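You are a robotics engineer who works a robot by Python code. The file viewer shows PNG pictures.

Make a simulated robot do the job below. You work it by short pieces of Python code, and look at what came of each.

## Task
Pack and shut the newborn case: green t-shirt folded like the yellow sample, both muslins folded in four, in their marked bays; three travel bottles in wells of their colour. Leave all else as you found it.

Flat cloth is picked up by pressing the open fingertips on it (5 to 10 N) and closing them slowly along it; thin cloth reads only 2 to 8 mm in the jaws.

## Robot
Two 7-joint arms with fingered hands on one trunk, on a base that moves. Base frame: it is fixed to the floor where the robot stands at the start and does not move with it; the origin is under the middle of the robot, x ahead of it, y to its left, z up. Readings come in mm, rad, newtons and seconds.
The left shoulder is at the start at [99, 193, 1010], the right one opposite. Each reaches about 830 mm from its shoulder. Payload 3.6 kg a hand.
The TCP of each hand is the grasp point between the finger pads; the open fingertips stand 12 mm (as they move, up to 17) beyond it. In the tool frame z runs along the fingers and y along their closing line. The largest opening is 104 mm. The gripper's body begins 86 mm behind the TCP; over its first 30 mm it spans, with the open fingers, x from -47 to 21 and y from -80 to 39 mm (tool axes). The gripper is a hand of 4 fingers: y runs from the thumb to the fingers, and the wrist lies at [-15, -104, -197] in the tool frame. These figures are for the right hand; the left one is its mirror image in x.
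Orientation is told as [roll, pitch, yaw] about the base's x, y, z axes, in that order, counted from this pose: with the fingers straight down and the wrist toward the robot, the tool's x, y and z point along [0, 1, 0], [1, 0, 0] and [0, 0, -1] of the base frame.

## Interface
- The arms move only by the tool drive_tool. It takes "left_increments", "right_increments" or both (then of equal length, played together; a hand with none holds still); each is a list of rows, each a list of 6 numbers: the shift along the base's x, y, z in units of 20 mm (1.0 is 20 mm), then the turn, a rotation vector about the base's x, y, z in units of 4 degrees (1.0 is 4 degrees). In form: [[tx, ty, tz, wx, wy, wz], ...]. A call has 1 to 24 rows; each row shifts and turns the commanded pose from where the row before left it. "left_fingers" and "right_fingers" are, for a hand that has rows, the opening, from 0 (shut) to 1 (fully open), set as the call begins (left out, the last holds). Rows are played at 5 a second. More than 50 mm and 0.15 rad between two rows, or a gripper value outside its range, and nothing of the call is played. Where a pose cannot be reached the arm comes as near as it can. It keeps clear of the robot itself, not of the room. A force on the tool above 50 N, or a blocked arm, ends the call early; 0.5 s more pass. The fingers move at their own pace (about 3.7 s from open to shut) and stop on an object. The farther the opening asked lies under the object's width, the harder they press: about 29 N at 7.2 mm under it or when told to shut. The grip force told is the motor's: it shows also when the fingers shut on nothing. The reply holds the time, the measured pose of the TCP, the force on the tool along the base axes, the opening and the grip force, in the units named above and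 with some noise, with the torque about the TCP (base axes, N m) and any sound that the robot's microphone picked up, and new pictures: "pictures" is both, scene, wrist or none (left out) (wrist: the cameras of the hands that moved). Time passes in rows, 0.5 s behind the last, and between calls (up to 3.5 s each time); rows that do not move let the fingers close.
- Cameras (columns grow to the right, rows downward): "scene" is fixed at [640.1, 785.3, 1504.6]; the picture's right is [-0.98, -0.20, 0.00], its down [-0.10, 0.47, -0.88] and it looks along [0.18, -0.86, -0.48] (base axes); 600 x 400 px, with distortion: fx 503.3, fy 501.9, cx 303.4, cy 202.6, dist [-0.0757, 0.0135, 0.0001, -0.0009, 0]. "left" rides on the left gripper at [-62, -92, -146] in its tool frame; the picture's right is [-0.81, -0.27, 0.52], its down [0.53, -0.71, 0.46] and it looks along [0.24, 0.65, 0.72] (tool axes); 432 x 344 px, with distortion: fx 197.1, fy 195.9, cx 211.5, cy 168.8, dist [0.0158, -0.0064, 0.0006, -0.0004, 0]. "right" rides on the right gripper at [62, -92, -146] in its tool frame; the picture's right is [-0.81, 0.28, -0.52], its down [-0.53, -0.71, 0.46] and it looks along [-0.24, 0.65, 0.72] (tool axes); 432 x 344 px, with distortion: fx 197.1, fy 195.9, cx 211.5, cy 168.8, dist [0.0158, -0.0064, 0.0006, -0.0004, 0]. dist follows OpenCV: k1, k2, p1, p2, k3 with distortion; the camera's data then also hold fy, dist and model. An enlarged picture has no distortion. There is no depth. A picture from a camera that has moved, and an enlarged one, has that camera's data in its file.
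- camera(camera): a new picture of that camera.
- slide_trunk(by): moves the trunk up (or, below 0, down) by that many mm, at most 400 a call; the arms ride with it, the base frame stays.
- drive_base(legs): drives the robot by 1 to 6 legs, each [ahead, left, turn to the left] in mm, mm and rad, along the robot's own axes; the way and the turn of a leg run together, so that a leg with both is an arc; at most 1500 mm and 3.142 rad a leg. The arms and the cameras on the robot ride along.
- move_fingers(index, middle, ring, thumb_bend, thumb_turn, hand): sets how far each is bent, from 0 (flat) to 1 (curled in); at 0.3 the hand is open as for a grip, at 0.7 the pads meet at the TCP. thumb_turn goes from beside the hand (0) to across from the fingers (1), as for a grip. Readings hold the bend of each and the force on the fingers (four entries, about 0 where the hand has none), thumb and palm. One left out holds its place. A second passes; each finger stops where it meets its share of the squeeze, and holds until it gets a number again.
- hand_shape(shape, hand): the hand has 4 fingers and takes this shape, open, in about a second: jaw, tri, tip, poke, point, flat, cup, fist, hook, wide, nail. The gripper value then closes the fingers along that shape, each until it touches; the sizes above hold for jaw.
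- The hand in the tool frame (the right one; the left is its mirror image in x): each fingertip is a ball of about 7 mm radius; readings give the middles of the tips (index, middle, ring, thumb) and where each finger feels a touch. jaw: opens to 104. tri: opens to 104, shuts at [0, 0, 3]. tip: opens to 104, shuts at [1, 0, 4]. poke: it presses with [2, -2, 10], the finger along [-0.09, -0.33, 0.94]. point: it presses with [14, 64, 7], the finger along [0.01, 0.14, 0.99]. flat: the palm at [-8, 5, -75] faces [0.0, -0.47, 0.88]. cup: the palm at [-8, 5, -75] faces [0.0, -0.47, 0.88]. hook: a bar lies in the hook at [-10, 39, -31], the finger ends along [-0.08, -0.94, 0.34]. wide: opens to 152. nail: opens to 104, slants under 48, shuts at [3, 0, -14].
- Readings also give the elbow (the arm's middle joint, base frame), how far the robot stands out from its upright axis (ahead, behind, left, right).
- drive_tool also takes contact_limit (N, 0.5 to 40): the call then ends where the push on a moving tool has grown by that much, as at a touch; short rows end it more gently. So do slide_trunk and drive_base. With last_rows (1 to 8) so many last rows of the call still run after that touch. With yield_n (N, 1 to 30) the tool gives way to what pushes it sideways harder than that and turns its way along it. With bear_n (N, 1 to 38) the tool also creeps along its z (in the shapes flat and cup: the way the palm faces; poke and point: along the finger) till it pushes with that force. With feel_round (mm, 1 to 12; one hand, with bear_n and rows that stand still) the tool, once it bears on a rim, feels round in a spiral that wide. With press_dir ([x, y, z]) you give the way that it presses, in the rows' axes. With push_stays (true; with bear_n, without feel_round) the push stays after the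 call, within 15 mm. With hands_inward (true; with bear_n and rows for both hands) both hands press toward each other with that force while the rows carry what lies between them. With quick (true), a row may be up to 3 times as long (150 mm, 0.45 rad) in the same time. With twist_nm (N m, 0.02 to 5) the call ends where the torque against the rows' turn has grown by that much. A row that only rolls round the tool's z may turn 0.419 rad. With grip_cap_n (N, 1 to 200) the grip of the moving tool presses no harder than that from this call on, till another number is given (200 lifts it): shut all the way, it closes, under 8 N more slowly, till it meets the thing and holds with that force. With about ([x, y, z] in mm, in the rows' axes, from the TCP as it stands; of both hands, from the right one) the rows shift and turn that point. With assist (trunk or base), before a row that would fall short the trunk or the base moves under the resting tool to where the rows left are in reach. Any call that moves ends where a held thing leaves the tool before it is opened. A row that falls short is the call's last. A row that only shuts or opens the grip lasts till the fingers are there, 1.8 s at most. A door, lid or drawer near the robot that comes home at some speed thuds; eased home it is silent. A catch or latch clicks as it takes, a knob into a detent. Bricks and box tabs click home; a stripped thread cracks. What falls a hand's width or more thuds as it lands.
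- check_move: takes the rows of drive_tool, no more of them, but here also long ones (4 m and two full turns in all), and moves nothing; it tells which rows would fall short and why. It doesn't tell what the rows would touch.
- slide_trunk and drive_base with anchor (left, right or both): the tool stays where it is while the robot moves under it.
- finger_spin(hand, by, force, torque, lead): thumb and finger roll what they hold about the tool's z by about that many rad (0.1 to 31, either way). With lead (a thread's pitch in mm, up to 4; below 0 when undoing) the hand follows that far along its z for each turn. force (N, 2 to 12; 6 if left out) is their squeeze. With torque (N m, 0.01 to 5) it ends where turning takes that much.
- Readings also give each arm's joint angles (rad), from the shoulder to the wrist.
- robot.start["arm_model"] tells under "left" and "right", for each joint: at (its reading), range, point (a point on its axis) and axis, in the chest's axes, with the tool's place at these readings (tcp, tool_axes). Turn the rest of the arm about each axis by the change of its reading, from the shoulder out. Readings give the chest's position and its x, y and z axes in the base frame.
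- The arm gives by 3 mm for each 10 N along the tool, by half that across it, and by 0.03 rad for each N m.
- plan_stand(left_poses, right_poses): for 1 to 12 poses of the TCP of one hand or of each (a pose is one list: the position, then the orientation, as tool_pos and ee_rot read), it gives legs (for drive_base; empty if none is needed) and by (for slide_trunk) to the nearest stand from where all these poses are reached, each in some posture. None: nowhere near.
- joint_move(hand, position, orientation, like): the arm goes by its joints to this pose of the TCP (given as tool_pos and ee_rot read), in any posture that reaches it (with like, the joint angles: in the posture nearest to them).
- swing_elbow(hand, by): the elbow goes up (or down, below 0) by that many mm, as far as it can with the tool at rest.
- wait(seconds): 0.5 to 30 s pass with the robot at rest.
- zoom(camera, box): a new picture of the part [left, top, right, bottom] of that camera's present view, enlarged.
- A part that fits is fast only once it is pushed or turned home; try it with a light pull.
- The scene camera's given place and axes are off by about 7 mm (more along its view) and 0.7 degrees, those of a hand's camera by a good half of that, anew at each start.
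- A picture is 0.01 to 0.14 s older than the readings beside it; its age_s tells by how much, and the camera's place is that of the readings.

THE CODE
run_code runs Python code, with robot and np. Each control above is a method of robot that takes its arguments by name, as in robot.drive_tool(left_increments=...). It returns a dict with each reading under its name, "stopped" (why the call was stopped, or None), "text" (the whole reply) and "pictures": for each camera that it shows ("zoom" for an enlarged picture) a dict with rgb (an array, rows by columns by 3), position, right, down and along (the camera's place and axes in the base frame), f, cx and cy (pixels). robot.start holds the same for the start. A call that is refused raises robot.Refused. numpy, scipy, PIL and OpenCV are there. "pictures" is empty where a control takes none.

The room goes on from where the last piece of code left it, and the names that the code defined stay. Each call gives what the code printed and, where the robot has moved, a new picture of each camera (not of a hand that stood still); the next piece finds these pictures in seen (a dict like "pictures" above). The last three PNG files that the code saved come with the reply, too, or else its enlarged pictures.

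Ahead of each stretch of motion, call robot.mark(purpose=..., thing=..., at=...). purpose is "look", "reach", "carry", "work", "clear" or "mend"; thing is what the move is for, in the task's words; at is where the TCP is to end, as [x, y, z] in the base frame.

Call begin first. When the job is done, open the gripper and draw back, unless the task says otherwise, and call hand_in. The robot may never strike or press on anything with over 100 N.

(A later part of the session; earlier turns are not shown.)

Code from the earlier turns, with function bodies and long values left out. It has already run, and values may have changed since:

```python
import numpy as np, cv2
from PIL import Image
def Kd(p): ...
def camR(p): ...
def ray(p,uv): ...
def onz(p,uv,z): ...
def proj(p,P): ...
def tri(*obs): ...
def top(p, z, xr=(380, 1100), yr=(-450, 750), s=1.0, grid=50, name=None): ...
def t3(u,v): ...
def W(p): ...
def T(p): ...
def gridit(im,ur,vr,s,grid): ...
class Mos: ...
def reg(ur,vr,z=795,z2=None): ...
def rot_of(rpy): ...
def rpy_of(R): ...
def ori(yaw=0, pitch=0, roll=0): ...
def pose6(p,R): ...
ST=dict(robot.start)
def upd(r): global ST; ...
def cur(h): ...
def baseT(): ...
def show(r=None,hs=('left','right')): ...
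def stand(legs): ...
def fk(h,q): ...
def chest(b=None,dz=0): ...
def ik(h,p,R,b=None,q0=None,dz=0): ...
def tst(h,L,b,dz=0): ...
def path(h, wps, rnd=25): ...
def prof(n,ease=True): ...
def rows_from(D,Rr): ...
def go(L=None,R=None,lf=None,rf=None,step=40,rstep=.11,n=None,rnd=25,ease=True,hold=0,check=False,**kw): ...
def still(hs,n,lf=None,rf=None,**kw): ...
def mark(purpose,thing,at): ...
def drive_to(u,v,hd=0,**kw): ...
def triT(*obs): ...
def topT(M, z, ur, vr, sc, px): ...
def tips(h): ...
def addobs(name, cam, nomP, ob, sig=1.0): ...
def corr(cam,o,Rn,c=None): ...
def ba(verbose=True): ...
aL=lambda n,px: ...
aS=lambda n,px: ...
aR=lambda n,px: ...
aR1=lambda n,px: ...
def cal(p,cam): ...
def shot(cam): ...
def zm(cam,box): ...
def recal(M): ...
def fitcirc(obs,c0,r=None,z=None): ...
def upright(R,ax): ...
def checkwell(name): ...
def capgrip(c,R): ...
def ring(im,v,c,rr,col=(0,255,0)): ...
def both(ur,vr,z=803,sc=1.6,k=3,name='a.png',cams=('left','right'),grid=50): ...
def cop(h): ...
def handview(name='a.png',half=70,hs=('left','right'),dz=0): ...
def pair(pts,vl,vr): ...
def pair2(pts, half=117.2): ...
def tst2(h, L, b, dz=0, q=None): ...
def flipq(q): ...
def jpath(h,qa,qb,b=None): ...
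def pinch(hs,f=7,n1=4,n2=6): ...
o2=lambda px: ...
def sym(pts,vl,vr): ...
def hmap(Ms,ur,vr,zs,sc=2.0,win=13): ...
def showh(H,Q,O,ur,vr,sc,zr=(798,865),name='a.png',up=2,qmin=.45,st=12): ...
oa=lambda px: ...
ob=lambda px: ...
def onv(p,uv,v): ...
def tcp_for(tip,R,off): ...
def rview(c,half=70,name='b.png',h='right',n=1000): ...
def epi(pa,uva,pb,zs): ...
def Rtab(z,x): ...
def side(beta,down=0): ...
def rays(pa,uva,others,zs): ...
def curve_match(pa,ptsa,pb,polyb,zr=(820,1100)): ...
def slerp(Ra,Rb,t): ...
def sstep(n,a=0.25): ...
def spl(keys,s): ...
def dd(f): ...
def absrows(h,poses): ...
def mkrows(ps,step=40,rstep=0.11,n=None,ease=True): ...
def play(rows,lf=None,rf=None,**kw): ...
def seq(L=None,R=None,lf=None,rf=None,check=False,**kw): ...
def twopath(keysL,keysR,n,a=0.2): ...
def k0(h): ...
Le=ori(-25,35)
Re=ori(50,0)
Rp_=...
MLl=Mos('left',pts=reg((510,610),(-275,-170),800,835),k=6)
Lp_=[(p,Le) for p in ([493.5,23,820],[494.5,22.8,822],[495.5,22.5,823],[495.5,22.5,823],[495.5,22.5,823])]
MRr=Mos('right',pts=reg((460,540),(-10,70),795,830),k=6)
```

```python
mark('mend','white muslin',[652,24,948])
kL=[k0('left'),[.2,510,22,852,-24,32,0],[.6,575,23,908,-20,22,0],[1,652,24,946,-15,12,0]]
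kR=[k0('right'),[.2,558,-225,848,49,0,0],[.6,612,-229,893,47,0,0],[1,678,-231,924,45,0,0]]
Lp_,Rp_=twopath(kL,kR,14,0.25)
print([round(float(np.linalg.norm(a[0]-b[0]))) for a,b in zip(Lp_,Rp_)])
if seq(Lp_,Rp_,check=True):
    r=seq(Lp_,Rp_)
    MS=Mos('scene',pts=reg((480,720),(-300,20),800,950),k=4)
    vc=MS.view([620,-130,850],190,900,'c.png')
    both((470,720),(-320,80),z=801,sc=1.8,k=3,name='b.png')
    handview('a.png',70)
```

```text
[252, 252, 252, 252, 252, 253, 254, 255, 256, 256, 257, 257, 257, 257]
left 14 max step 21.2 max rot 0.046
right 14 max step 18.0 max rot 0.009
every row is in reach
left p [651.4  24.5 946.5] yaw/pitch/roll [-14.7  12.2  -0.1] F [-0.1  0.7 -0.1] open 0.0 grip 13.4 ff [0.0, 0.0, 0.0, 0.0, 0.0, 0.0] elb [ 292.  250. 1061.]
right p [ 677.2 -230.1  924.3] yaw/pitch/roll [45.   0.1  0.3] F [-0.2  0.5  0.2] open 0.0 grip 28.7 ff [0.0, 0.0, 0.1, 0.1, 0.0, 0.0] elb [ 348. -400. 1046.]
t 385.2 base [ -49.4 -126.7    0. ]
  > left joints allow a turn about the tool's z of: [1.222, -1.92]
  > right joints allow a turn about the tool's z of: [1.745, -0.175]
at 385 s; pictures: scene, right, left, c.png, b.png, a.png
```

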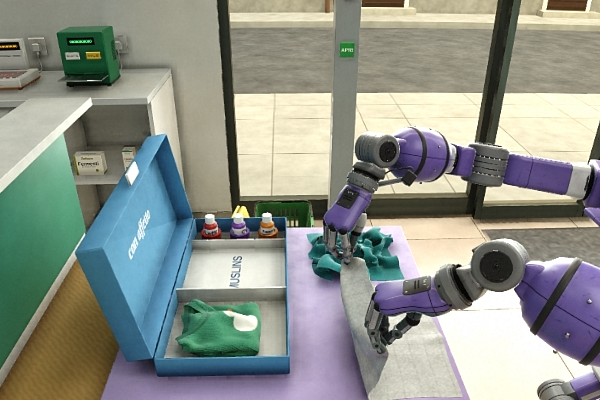

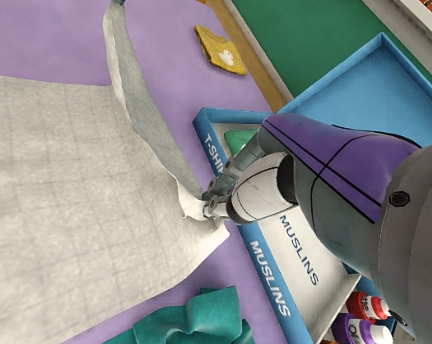

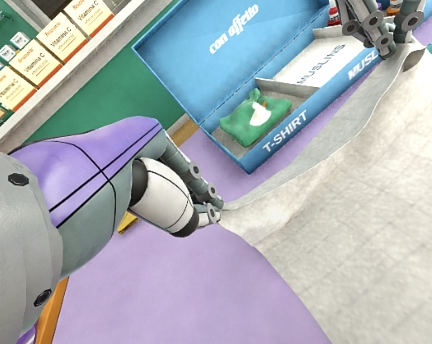

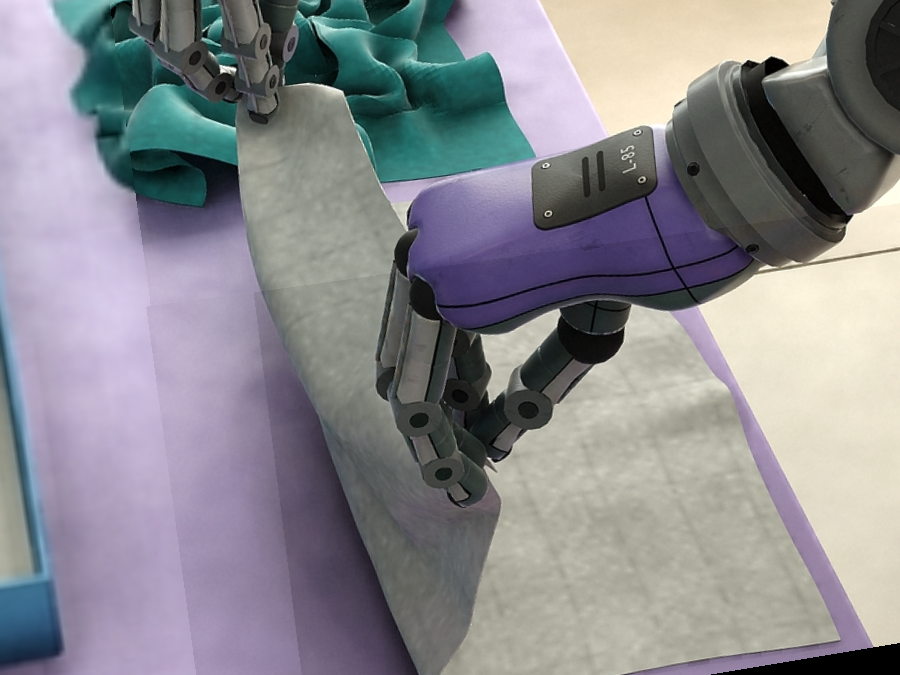

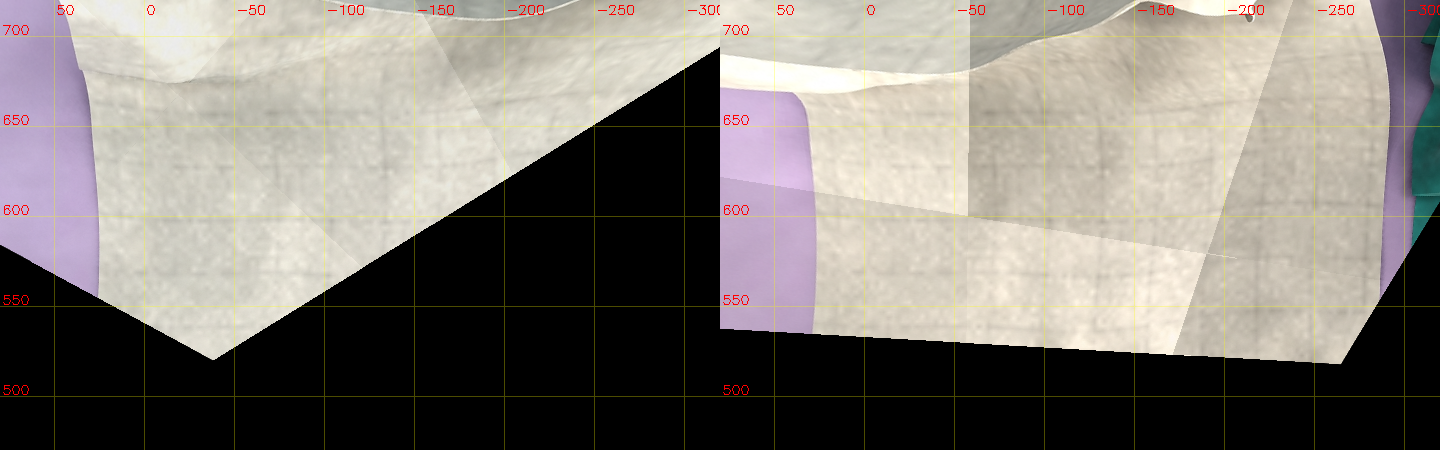

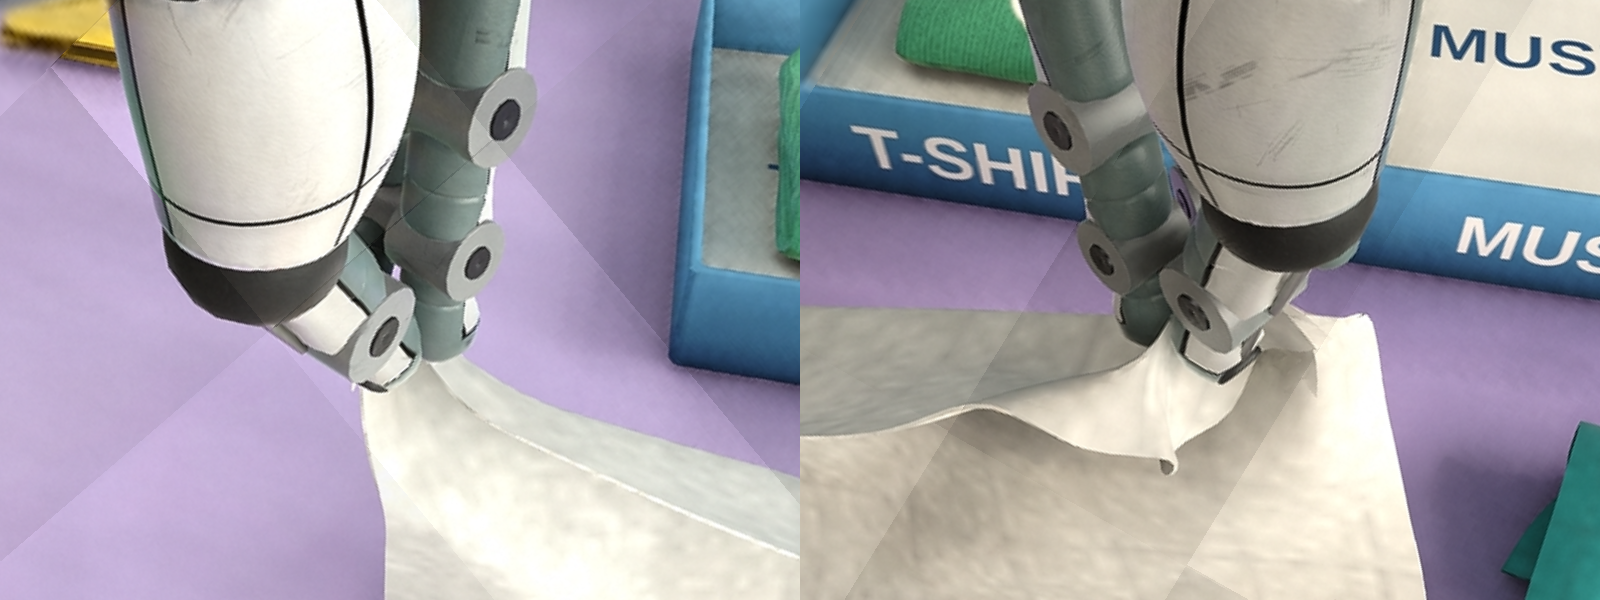

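```python
MRr=Mos('right',pts=reg((620,720),(-290,-170),880,935),k=5)
MLl=Mos('left',pts=reg((620,720),(-290,-170),880,935),k=6)
vb=MRr.view([665,-235,908],55,900,'a.png')
va=MLl.view([665,-235,908],55,900,'b.png')
MS=Mos('scene',pts=reg((480,720),(-300,20),800,950),k=4)
MS.top(801,(470,720),(-320,60),2.4,50,'c.png')
for n_ in 'ab':
    im=np.array(Image.open(n_+'.png').convert('RGB')).astype(float)
    Image.fromarray(np.clip(((im/255)**2.2)*255,0,255).astype(np.uint8)).save(n_+'.png')
```

```text
at 385 s; pictures: c.png, a.png, b.png
```

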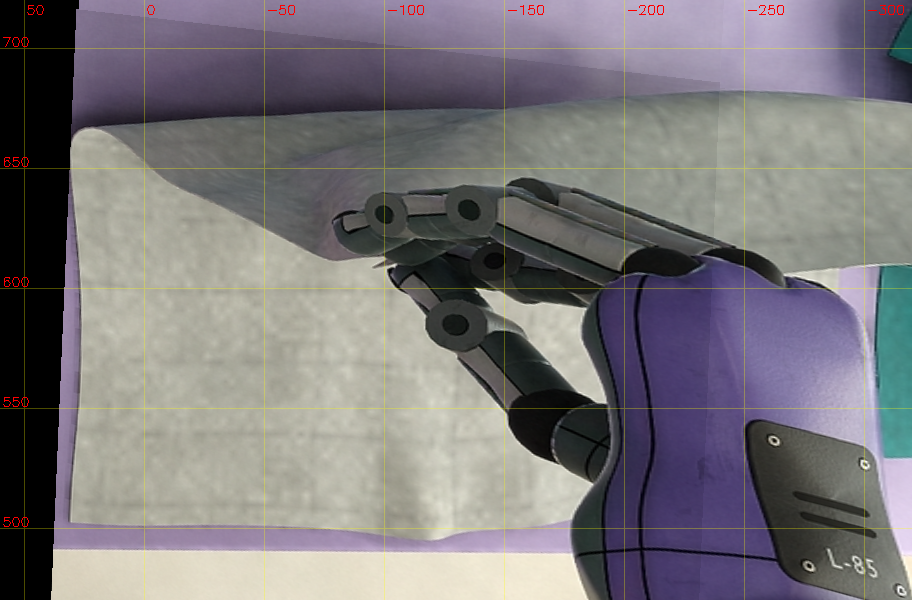

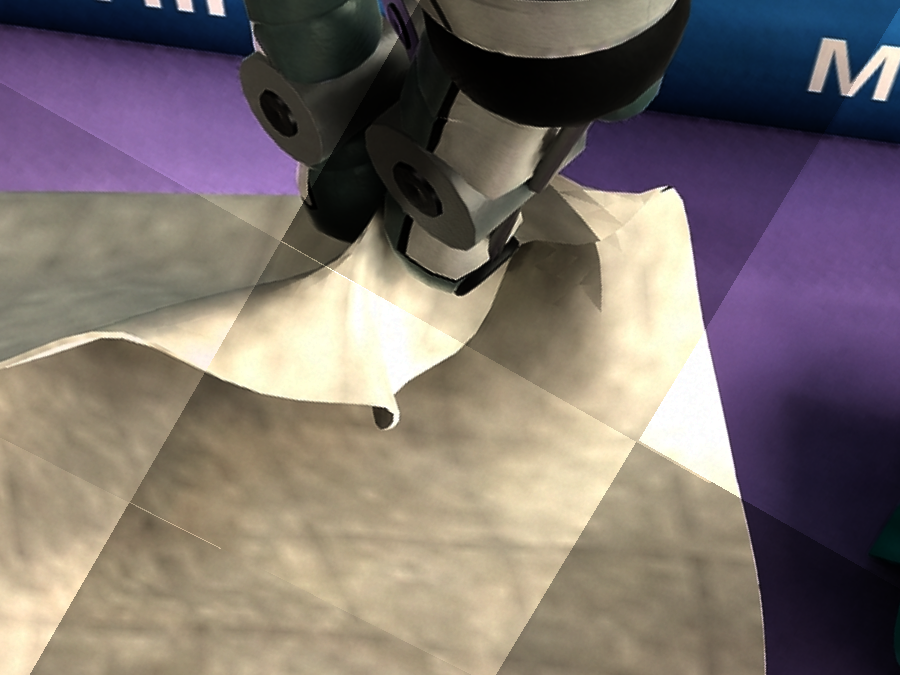

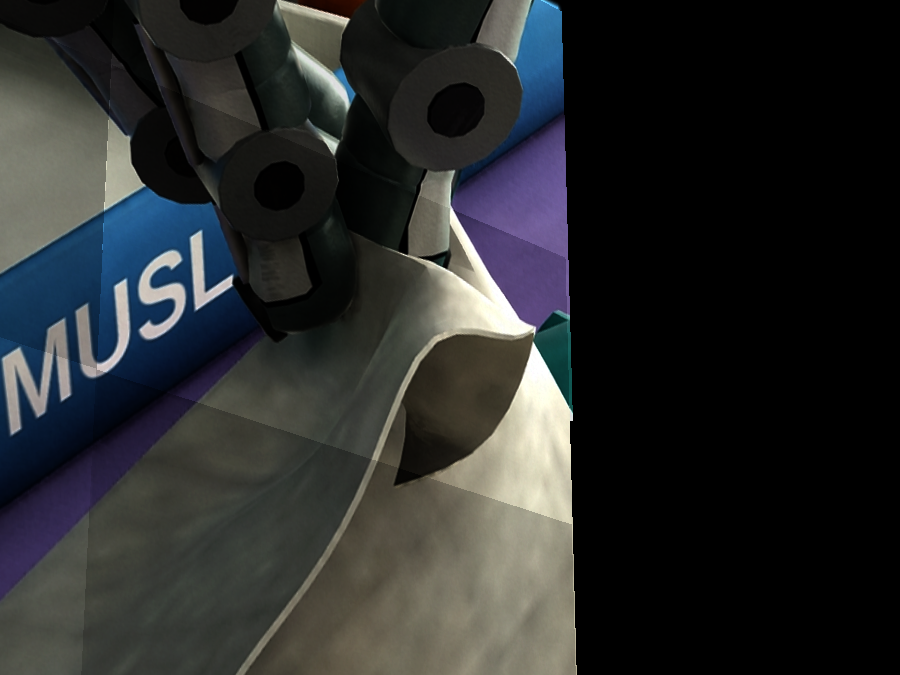

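```python
mark('work','white muslin',[514,10,819])
kL=[k0('left'),[.36,600,18,920,-17,17,0],[.75,550,12,874,-20,22,0],[1,528,10,843,-22,25,0]]
kR=[k0('right'),[.36,626,-243,904,45,-4,0],[.75,584,-251,869,45,-10,0],[1,563,-253,845,45,-14,0]]
Lp_,Rp_=twopath(kL,kR,13,0.25)
print([round(float(np.linalg.norm(a[0]-b[0]))) for a,b in zip(Lp_,Rp_)])
if seq(Lp_,Rp_,check=True):
    r=seq(Lp_,Rp_)
    MS=Mos('scene',pts=reg((480,720),(-300,20),800,870),k=4)
    vc=MS.view([590,-130,820],170,900,'c.png')
    both((470,720),(-320,80),z=801,sc=1.8,k=3,name='b.png')
    MLl=Mos('left',pts=reg((490,620),(-300,-100),800,860),k=6)
    va=MLl.view([545,-230,825],75,900,'a.png')
```

```text
[257, 259, 260, 262, 263, 264, 264, 265, 265, 265, 265, 265, 265]
left 13 max step 17.7 max rot 0.026
right 13 max step 15.1 max rot 0.027
every row is in reach
left p [528.4   9.6 842.8] yaw/pitch/roll [-21.9  24.8  -0. ] F [-0.2 -0.   0.3] open 0.0 grip 13.4 ff [0.0, 0.1, 0.0, 0.1, 0.0, 0.0] elb [207. 329. 993.]
right p [ 563.7 -253.4  844.5] yaw/pitch/roll [ 44.8 -14.1  -0.2] F [-0.5  0.5 -0.5] open 0.0 grip 28.8 ff [0.0, 0.0, 0.0, 0.0, 0.1, 0.1] elb [ 315. -484. 1018.]
t 388.5 base [ -49.3 -126.7    0. ]
  > left joints allow a turn about the tool's z of: [0.349, -2.094]
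  > right joints allow a turn about the tool's z of: [2.618, -1.047]
at 388 s; pictures: scene, right, left, c.png, b.png, a.png
```

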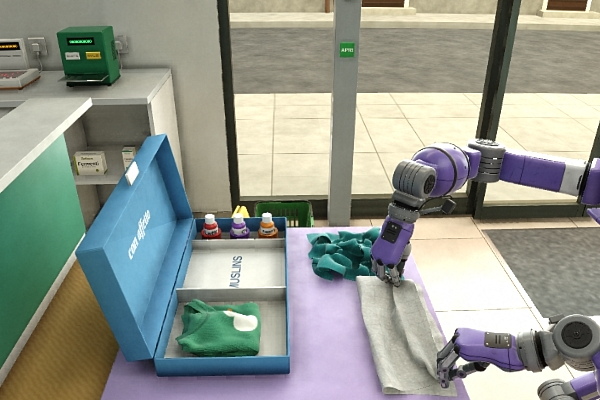

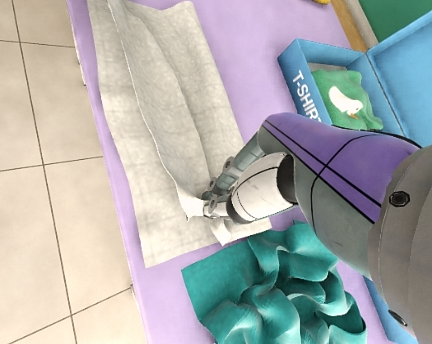

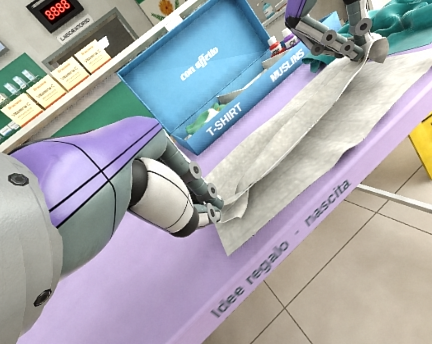

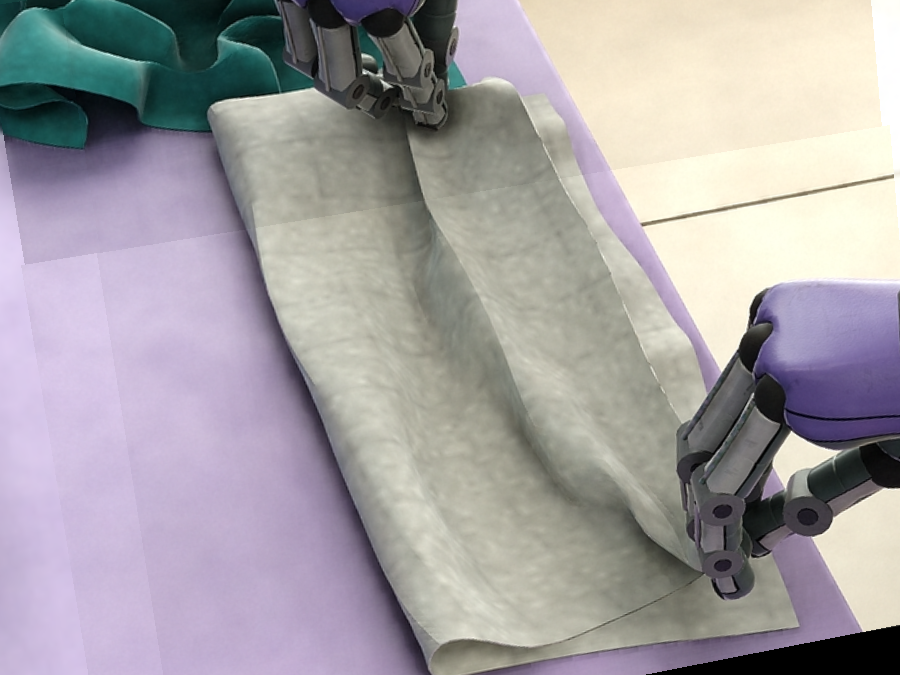

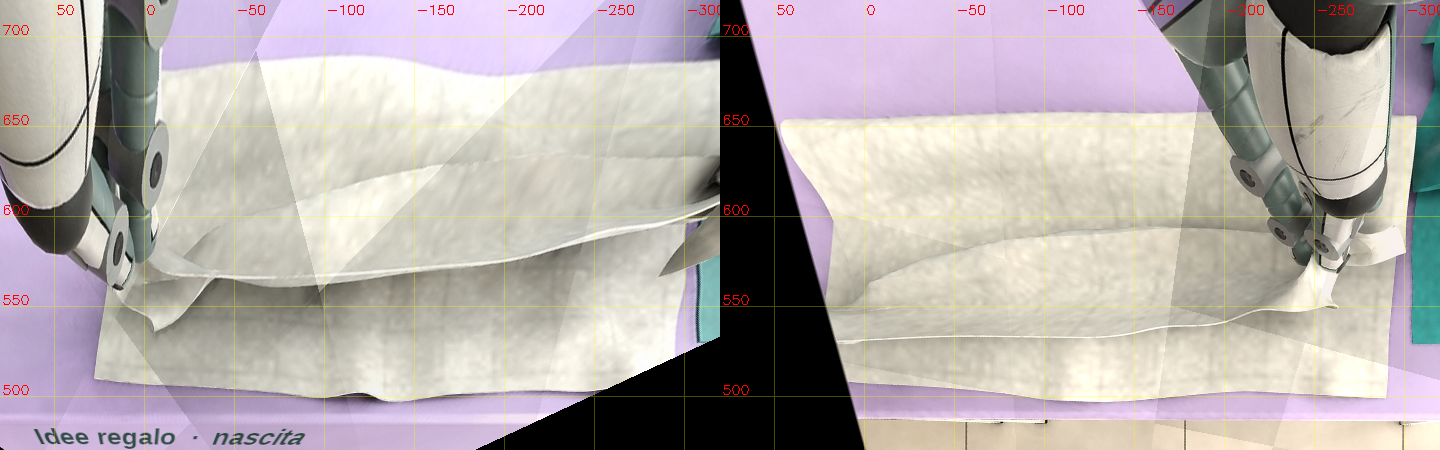

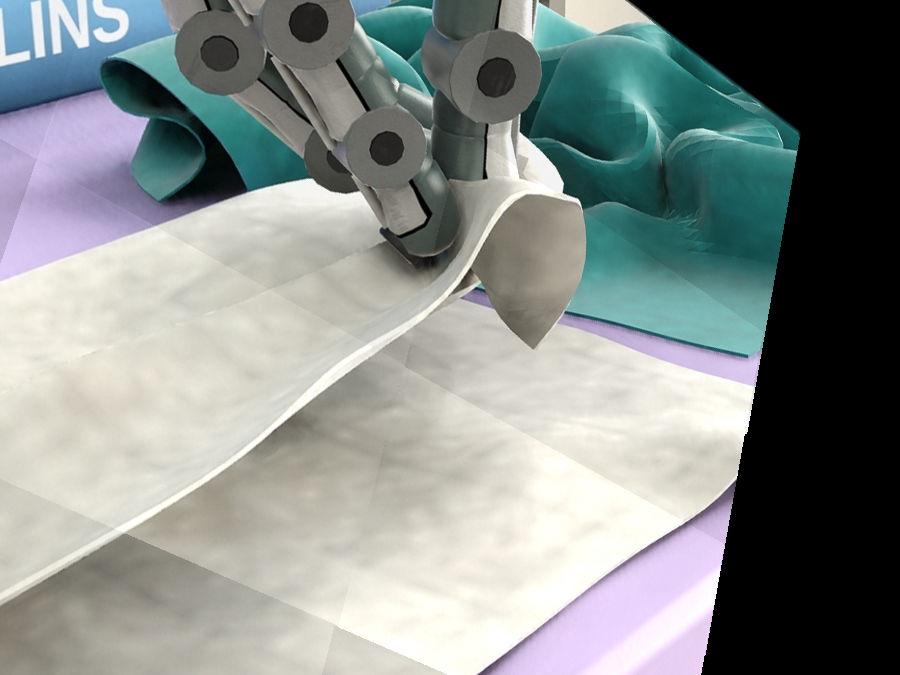

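```python
kL=[k0('left'),[.55,513,12,830,-22,28,0],[1,512,13,819,-22,30,0]]
kR=[k0('right'),[.3,550,-255,842,45,-28,0],[.55,540,-256,838,45,-38,0],[.8,542,-254,829,45,-38,0],[1,547,-250,822,45,-36,0]]
Lp_,Rp_=twopath(kL,kR,10,0.2)
print([round(float(np.linalg.norm(a[0]-b[0]))) for a,b in zip(Lp_,Rp_)])
if seq(Lp_,Rp_,check=True):
    r=seq(Lp_,Rp_)
    MS=Mos('scene',pts=reg((480,720),(-300,20),800,870),k=4)
    vc=MS.view([590,-130,820],170,900,'c.png')
    both((470,720),(-320,80),z=801,sc=1.8,k=3,name='b.png')
    MLl=Mos('left',pts=reg((490,620),(-300,-100),800,860),k=6)
    va=MLl.view([535,-240,815],65,900,'a.png')
```

```text
[266, 267, 268, 269, 269, 269, 269, 268, 266, 265]
left 10 max step 5.1 max rot 0.013
right 10 max step 5.9 max rot 0.1
every row is in reach
STOPPED: stopped in row 6 (left hand): the held thing left the tool; the commanded pose is now the measured one
left p [512.9  11.8 829.5] yaw/pitch/roll [-22.1  28.    0. ] F [-0.1  0.1  0.2] open 0.0 grip 26.2 ff [0.1, 0.1, 0.1, 0.0, 0.0, 0.0] elb [190. 336. 981.]
right p [ 540.3 -256.1  838. ] yaw/pitch/roll [ 44.9 -37.7   0. ] F [-0.7  0.7 -0.6] open 0.0 grip 28.8 ff [0.0, 0.0, 0.1, 0.1, 0.1, 0.0] elb [ 346. -411. 1033.]
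t 390.0 base [ -49.3 -126.7    0. ]
  > left joints allow a turn about the tool's z of: [0.524, -1.92]
  > right joints allow a turn about the tool's z of: [2.094, -0.698]
  > stopped in row 6 (left hand): the held thing left the tool; the commanded pose is now the measured one
at 390 s; pictures: scene, right, left, c.png, b.png, a.png
```

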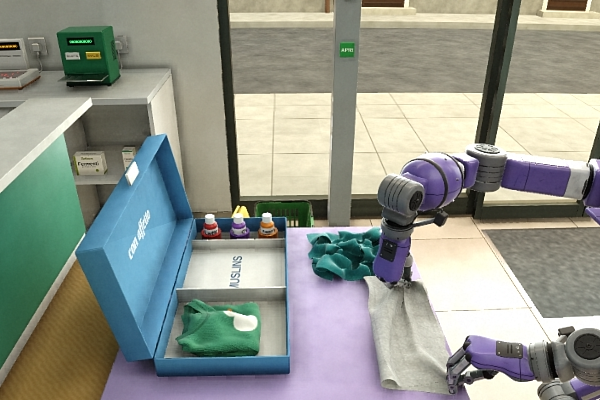

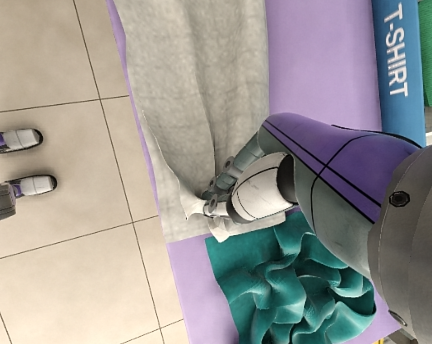

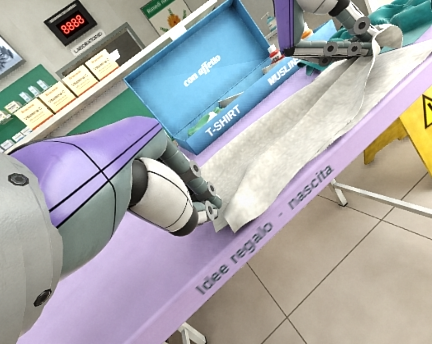

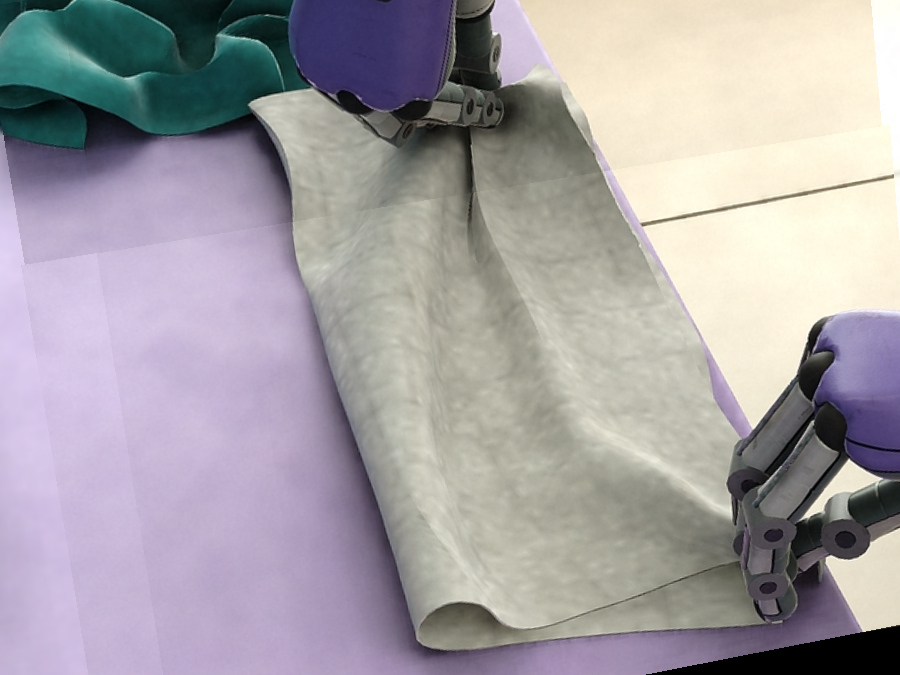

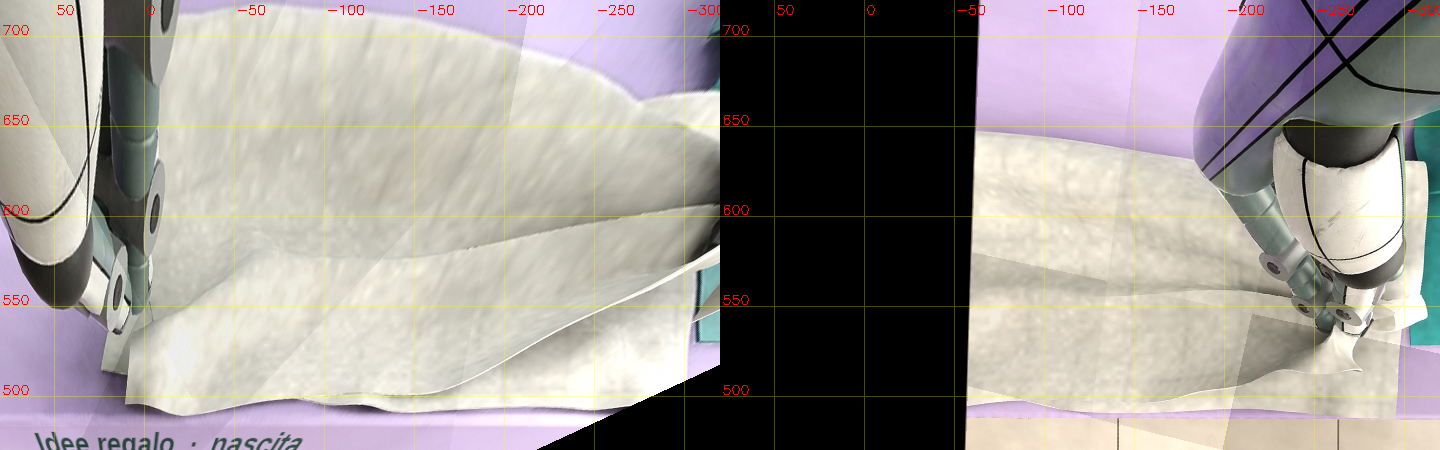

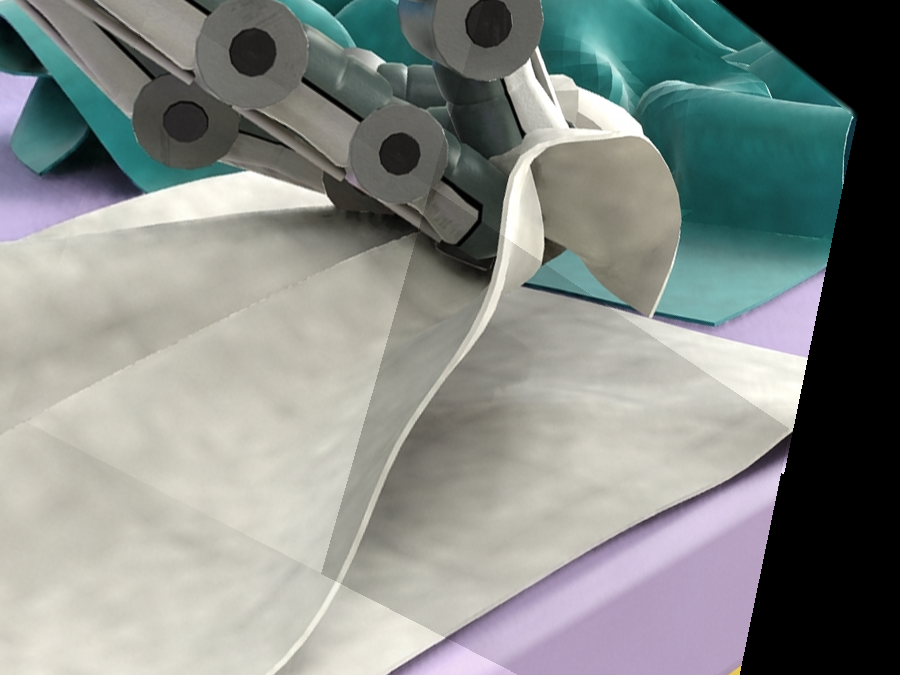

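```python
kR=[k0('right'),[.5,543,-255,825,45,-38,0],[1,554,-250,818.5,45,-35,0]]
s_=sstep(6,0.2); Rp_=[(k[:3],ori(*k[3:])) for k in spl(kR,s_)]
Lp_=[([513+3*i,12+2*i,830+9*i],ori(-22,28-3*i)) for i in range(1,7)]
if seq(Lp_,Rp_,check=True):
    r=seq(Lp_,Rp_,lf=40,contact_limit=6)
    mark('clear','white muslin',[575,-235,880])
    Rp_=[([554,-250,819+a],ori(45,-35)) for a in (1,3,6,9,13)]+[([556,-248,842],ori(45,-32)),([561,-244,856],ori(46,-26)),([568,-239,870],ori(48,-19)),([574,-235,880],ori(50,-13))]
    r=seq(None,Rp_,rf=40)
    MS=Mos('scene',pts=reg((480,720),(-300,20),800,870),k=4)
    vc=MS.view([590,-130,820],170,900,'c.png')
    both((470,720),(-320,80),z=803,sc=1.8,k=3,name='b.png')
    MLl=Mos('left',pts=reg((490,620),(-300,-100),800,860),k=6)
    va=MLl.view([535,-240,815],65,900,'a.png')
```

```text
left 6 max step 10.2 max rot 0.053
right 6 max step 6.0 max rot 0.026
every row is in reach
left p [531.3  24.2 884.2] yaw/pitch/roll [-22.1  10.2  -0.1] F [-0.4  0.5  0.2] open 40.3 grip 0.0 ff [0.0, 0.0, 0.0, 0.0, 0.0, 0.0] elb [ 229.  315. 1033.]
right p [ 554.1 -249.6  819. ] yaw/pitch/roll [ 44.9 -35.3  -0.1] F [-1.3  1.  -0.5] open 0.0 grip 29.1 ff [0.1, 0.0, 0.1, 0.1, 0.1, 0.1] elb [ 349. -406. 1021.]
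t 392.9 base [ -49.3 -126.7    0. ]
  > left joints allow a turn about the tool's z of: [3.316, -2.443]
  > right joints allow a turn about the tool's z of: [2.094, -0.524]
right p [ 574.2 -235.4  879.6] yaw/pitch/roll [ 50.  -12.7   0. ] F [-0.4  0.4 -0.2] open 41.8 grip 0.1 ff [0.0, 0.0, 0.0, 0.0, 0.0, 0.1] elb [ 326. -464. 1030.]
t 395.3 base [ -49.3 -126.7    0. ]
  > right joints allow a turn about the tool's z of: [2.443, -0.873]
at 395 s; pictures: scene, right, left, c.png, b.png, a.png
```

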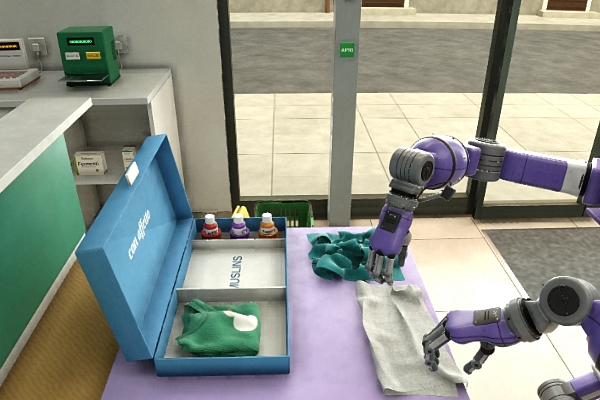

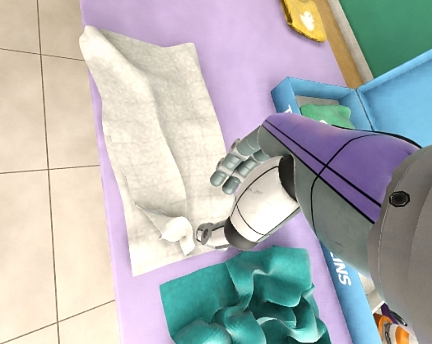

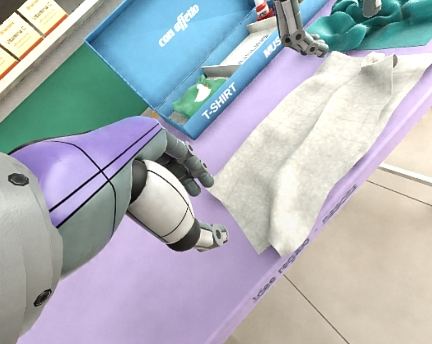

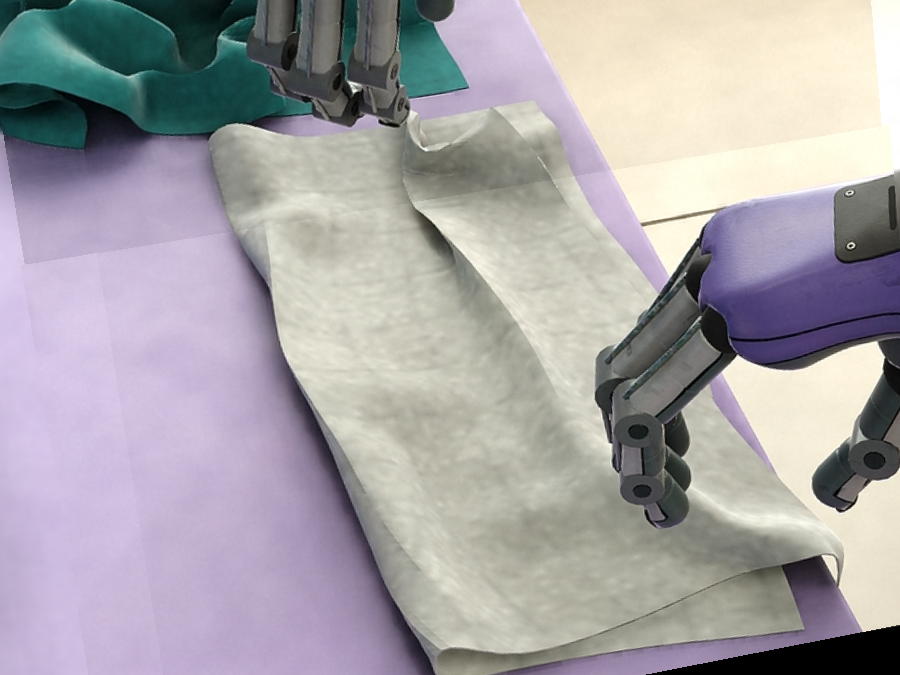

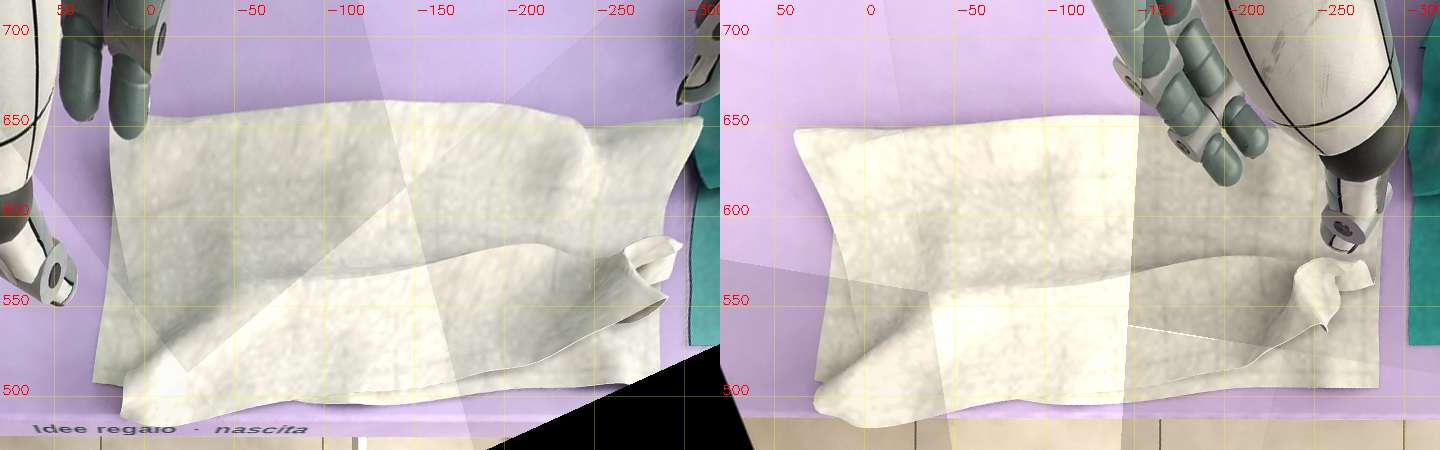

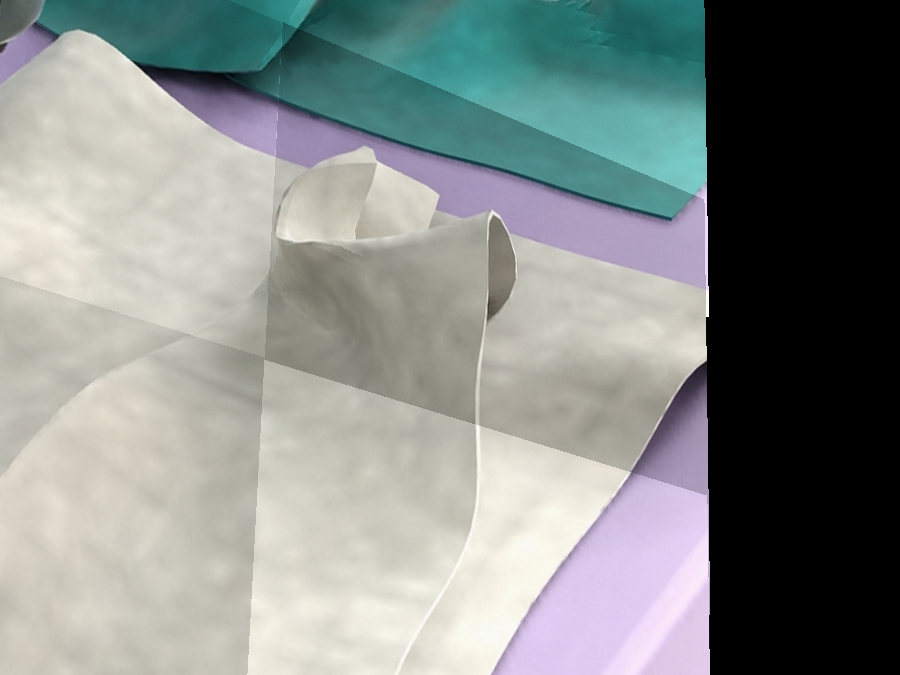

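```python
def ori2(psi,yaw,pitch,roll):
    # pair frame turned by psi; roll about the pair's ahead axis
    return ori(psi+yaw,pitch,roll)
print(np.round(T(ori(0,0,10)[:,2]),3),np.round(T(ori(90,0,10)[:,2]),3),np.round(T(ori(90,10,0)[:,2]),3))
def pairpose(c,psi,half,yin=9,roll=10,pitch=0):
    c=np.array(c,float); l=np.array([-np.sin(np.radians(psi)),np.cos(np.radians(psi)),0])
    return (c+half*l,(psi-yin,pitch,-roll)),(c-half*l,(psi+yin,pitch,roll))
for b in [(110,-400,30),(150,-470,40),(70,-349,20)]:
    print(b)
    qs={}
    for c,psi in (((577,-131,880),75),((577,-131,817),90),((577,-131,1020),90),((577,-131,1020),60),((577,-131,1020),b[2])):
        Lq,Rq=pairpose(c,psi,55)
        out=[]
        for h,(p,o) in (('left',Lq),('right',Rq)):
            q,e,el,m=ik(h,p,ori(*o),b,qs.get(h)); qs[h]=q; out.append((e,el,round(m.min(),2),int(m.argmin())))
        print(c,psi,out)
```

```text
[ 0.     0.174 -0.985] [-0.174  0.    -0.985] [ 0.     0.174 -0.985]
(110, -400, 30)
(577, -131, 880) 75 [(0.0, array([ 286.,   55., 1070.]), np.float64(0.16), 5), (0.0, array([ 603., -527., 1001.]), np.float64(0.82), 5)]
(577, -131, 817) 90 [(0.0, array([ 322.,   29., 1031.]), np.float64(0.05), 5), (0.0, array([ 598., -495.,  967.]), np.float64(0.8), 5)]
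(577, -131, 1020) 90 [(0.0, array([ 284.,    3., 1181.]), np.float64(0.02), 5), (0.0, array([ 592., -460., 1076.]), np.float64(0.48), 5)]
(577, -131, 1020) 60 [(0.0, array([ 236.,   57., 1154.]), np.float64(0.25), 0), (0.0, array([ 599., -526., 1074.]), np.float64(0.59), 0)]
(577, -131, 1020) 30 [(0.0, array([ 212.,   85., 1117.]), np.float64(0.38), 0), (0.0, array([ 594., -543., 1092.]), np.float64(0.48), 5)]
(150, -470, 40)
(577, -131, 880) 75 [(0.0, array([ 235.,   15., 1062.]), np.float64(0.27), 5), (0.0, array([ 661., -535., 1003.]), np.float64(0.84), 3)]
(577, -131, 817) 90 [(0.0, array([ 274.,   -3., 1026.]), np.float64(0.13), 5), (0.0, array([ 654., -510.,  968.]), np.float64(0.88), 5)]
(577, -131, 1020) 90 [(0.0, array([ 255.,  -28., 1154.]), np.float64(0.02), 5), (0.0, array([ 646., -475., 1072.]), np.float64(0.54), 5)]
(577, -131, 1020) 60 [(0.0, array([ 204.,   11., 1125.]), np.float64(0.33), 5), (0.0, array([ 655., -528., 1076.]), np.float64(0.57), 0)]
(577, -131, 1020) 40 [(0.0, array([ 189.,   24., 1102.]), np.float64(0.46), 0), (0.0, array([ 653., -536., 1089.]), np.float64(0.49), 5)]
(70, -349, 20)
(577, -131, 880) 75 [(0.0, array([ 319.,   72., 1072.]), np.float64(0.09), 5), (0.0, array([ 539., -503., 1000.]), np.float64(0.76), 5)]
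(577, -131, 817) 90 [(0.0, array([ 350.,   41., 1037.]), np.float64(0.02), 5), (0.0, array([ 533., -463.,  971.]), np.float64(0.69), 5)]
(577, -131, 1020) 90 [(0.0, array([ 302.,   17., 1193.]), np.float64(0.02), 5), (0.0, array([ 521., -421., 1090.]), np.float64(0.38), 5)]
(577, -131, 1020) 60 [(0.0, array([ 259.,   79., 1171.]), np.float64(0.16), 0), (0.0, array([ 534., -509., 1075.]), np.float64(0.6), 0)]
(577, -131, 1020) 20 [(0.0, array([ 233.,  122., 1121.]), np.float64(0.32), 0), (0.0, array([ 529., -539., 1091.]), np.float64(0.46), 5)]
at 395 s; pictures: none, as the robot has not moved
```

```python
print(ST['stands out'])
for b in [(160,-490,42),(190,-520,48)]:
    print(b)
    qs={}
    for c,psi in (((577,-131,880),75),((577,-131,817),90),((577,-131,950),90),((577,-131,1020),70),((577,-131,1020),b[2])):
        Lq,Rq=pairpose(c,psi,55,15,5)
        out=[]
        for h,(p,o) in (('left',Lq),('right',Rq)):
            q,e,el,m=ik(h,p,ori(*o),b,qs.get(h)); qs[h]=q; out.append((e,list(el),float(round(m.min(),2)),int(m.argmin())))
        print(c,psi,[(o[0],[int(x) for x in o[1]],o[2],o[3]) for o in out])
MS=Mos('scene',pts=reg((-300,900),(-1500,-400),0,5),k=2)
MS.top(0,(-400,1000),(-1800,-200),0.6,100,'a.png')
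ML=Mos('left',pts=reg((300,900),(-1200,-500),0,5),k=2)
ML.top(0,(-400,1400),(-1800,-200),0.5,100,'b.png')
```

```text
[700.0, 290.0, 510.0, 410.0]
(160, -490, 42)
(577, -131, 880) 75 [(0.0, [225, -2, 1068], 0.33, 5), (0.0, [672, -531, 1006], 0.83, 0)]
(577, -131, 817) 90 [(0.0, [262, -17, 1034], 0.19, 5), (0.0, [665, -509, 971], 0.88, 5)]
(577, -131, 950) 90 [(0.0, [256, -26, 1104], 0.06, 5), (0.0, [664, -491, 1037], 0.66, 5)]
(577, -131, 1020) 70 [(0.0, [219, -15, 1123], 0.2, 5), (0.0, [663, -512, 1078], 0.57, 0)]
(577, -131, 1020) 42 [(0.0, [195, 4, 1094], 0.47, 5), (0.0, [663, -528, 1094], 0.48, 5)]
(190, -520, 48)
(577, -131, 880) 75 [(0.0, [205, -28, 1066], 0.39, 5), (0.0, [708, -527, 1007], 0.75, 3)]
(577, -131, 817) 90 [(0.0, [242, -38, 1033], 0.25, 5), (0.0, [701, -510, 972], 0.91, 5)]
(577, -131, 950) 90 [(0.0, [237, -48, 1103], 0.12, 5), (0.0, [699, -491, 1035], 0.68, 5)]
(577, -131, 1020) 70 [(0.0, [203, -41, 1120], 0.26, 5), (0.0, [698, -507, 1078], 0.56, 0)]
(577, -131, 1020) 48 [(0.0, [185, -29, 1097], 0.47, 5), (0.0, [698, -518, 1091], 0.48, 5)]
at 395 s; pictures: a.png, b.png
```

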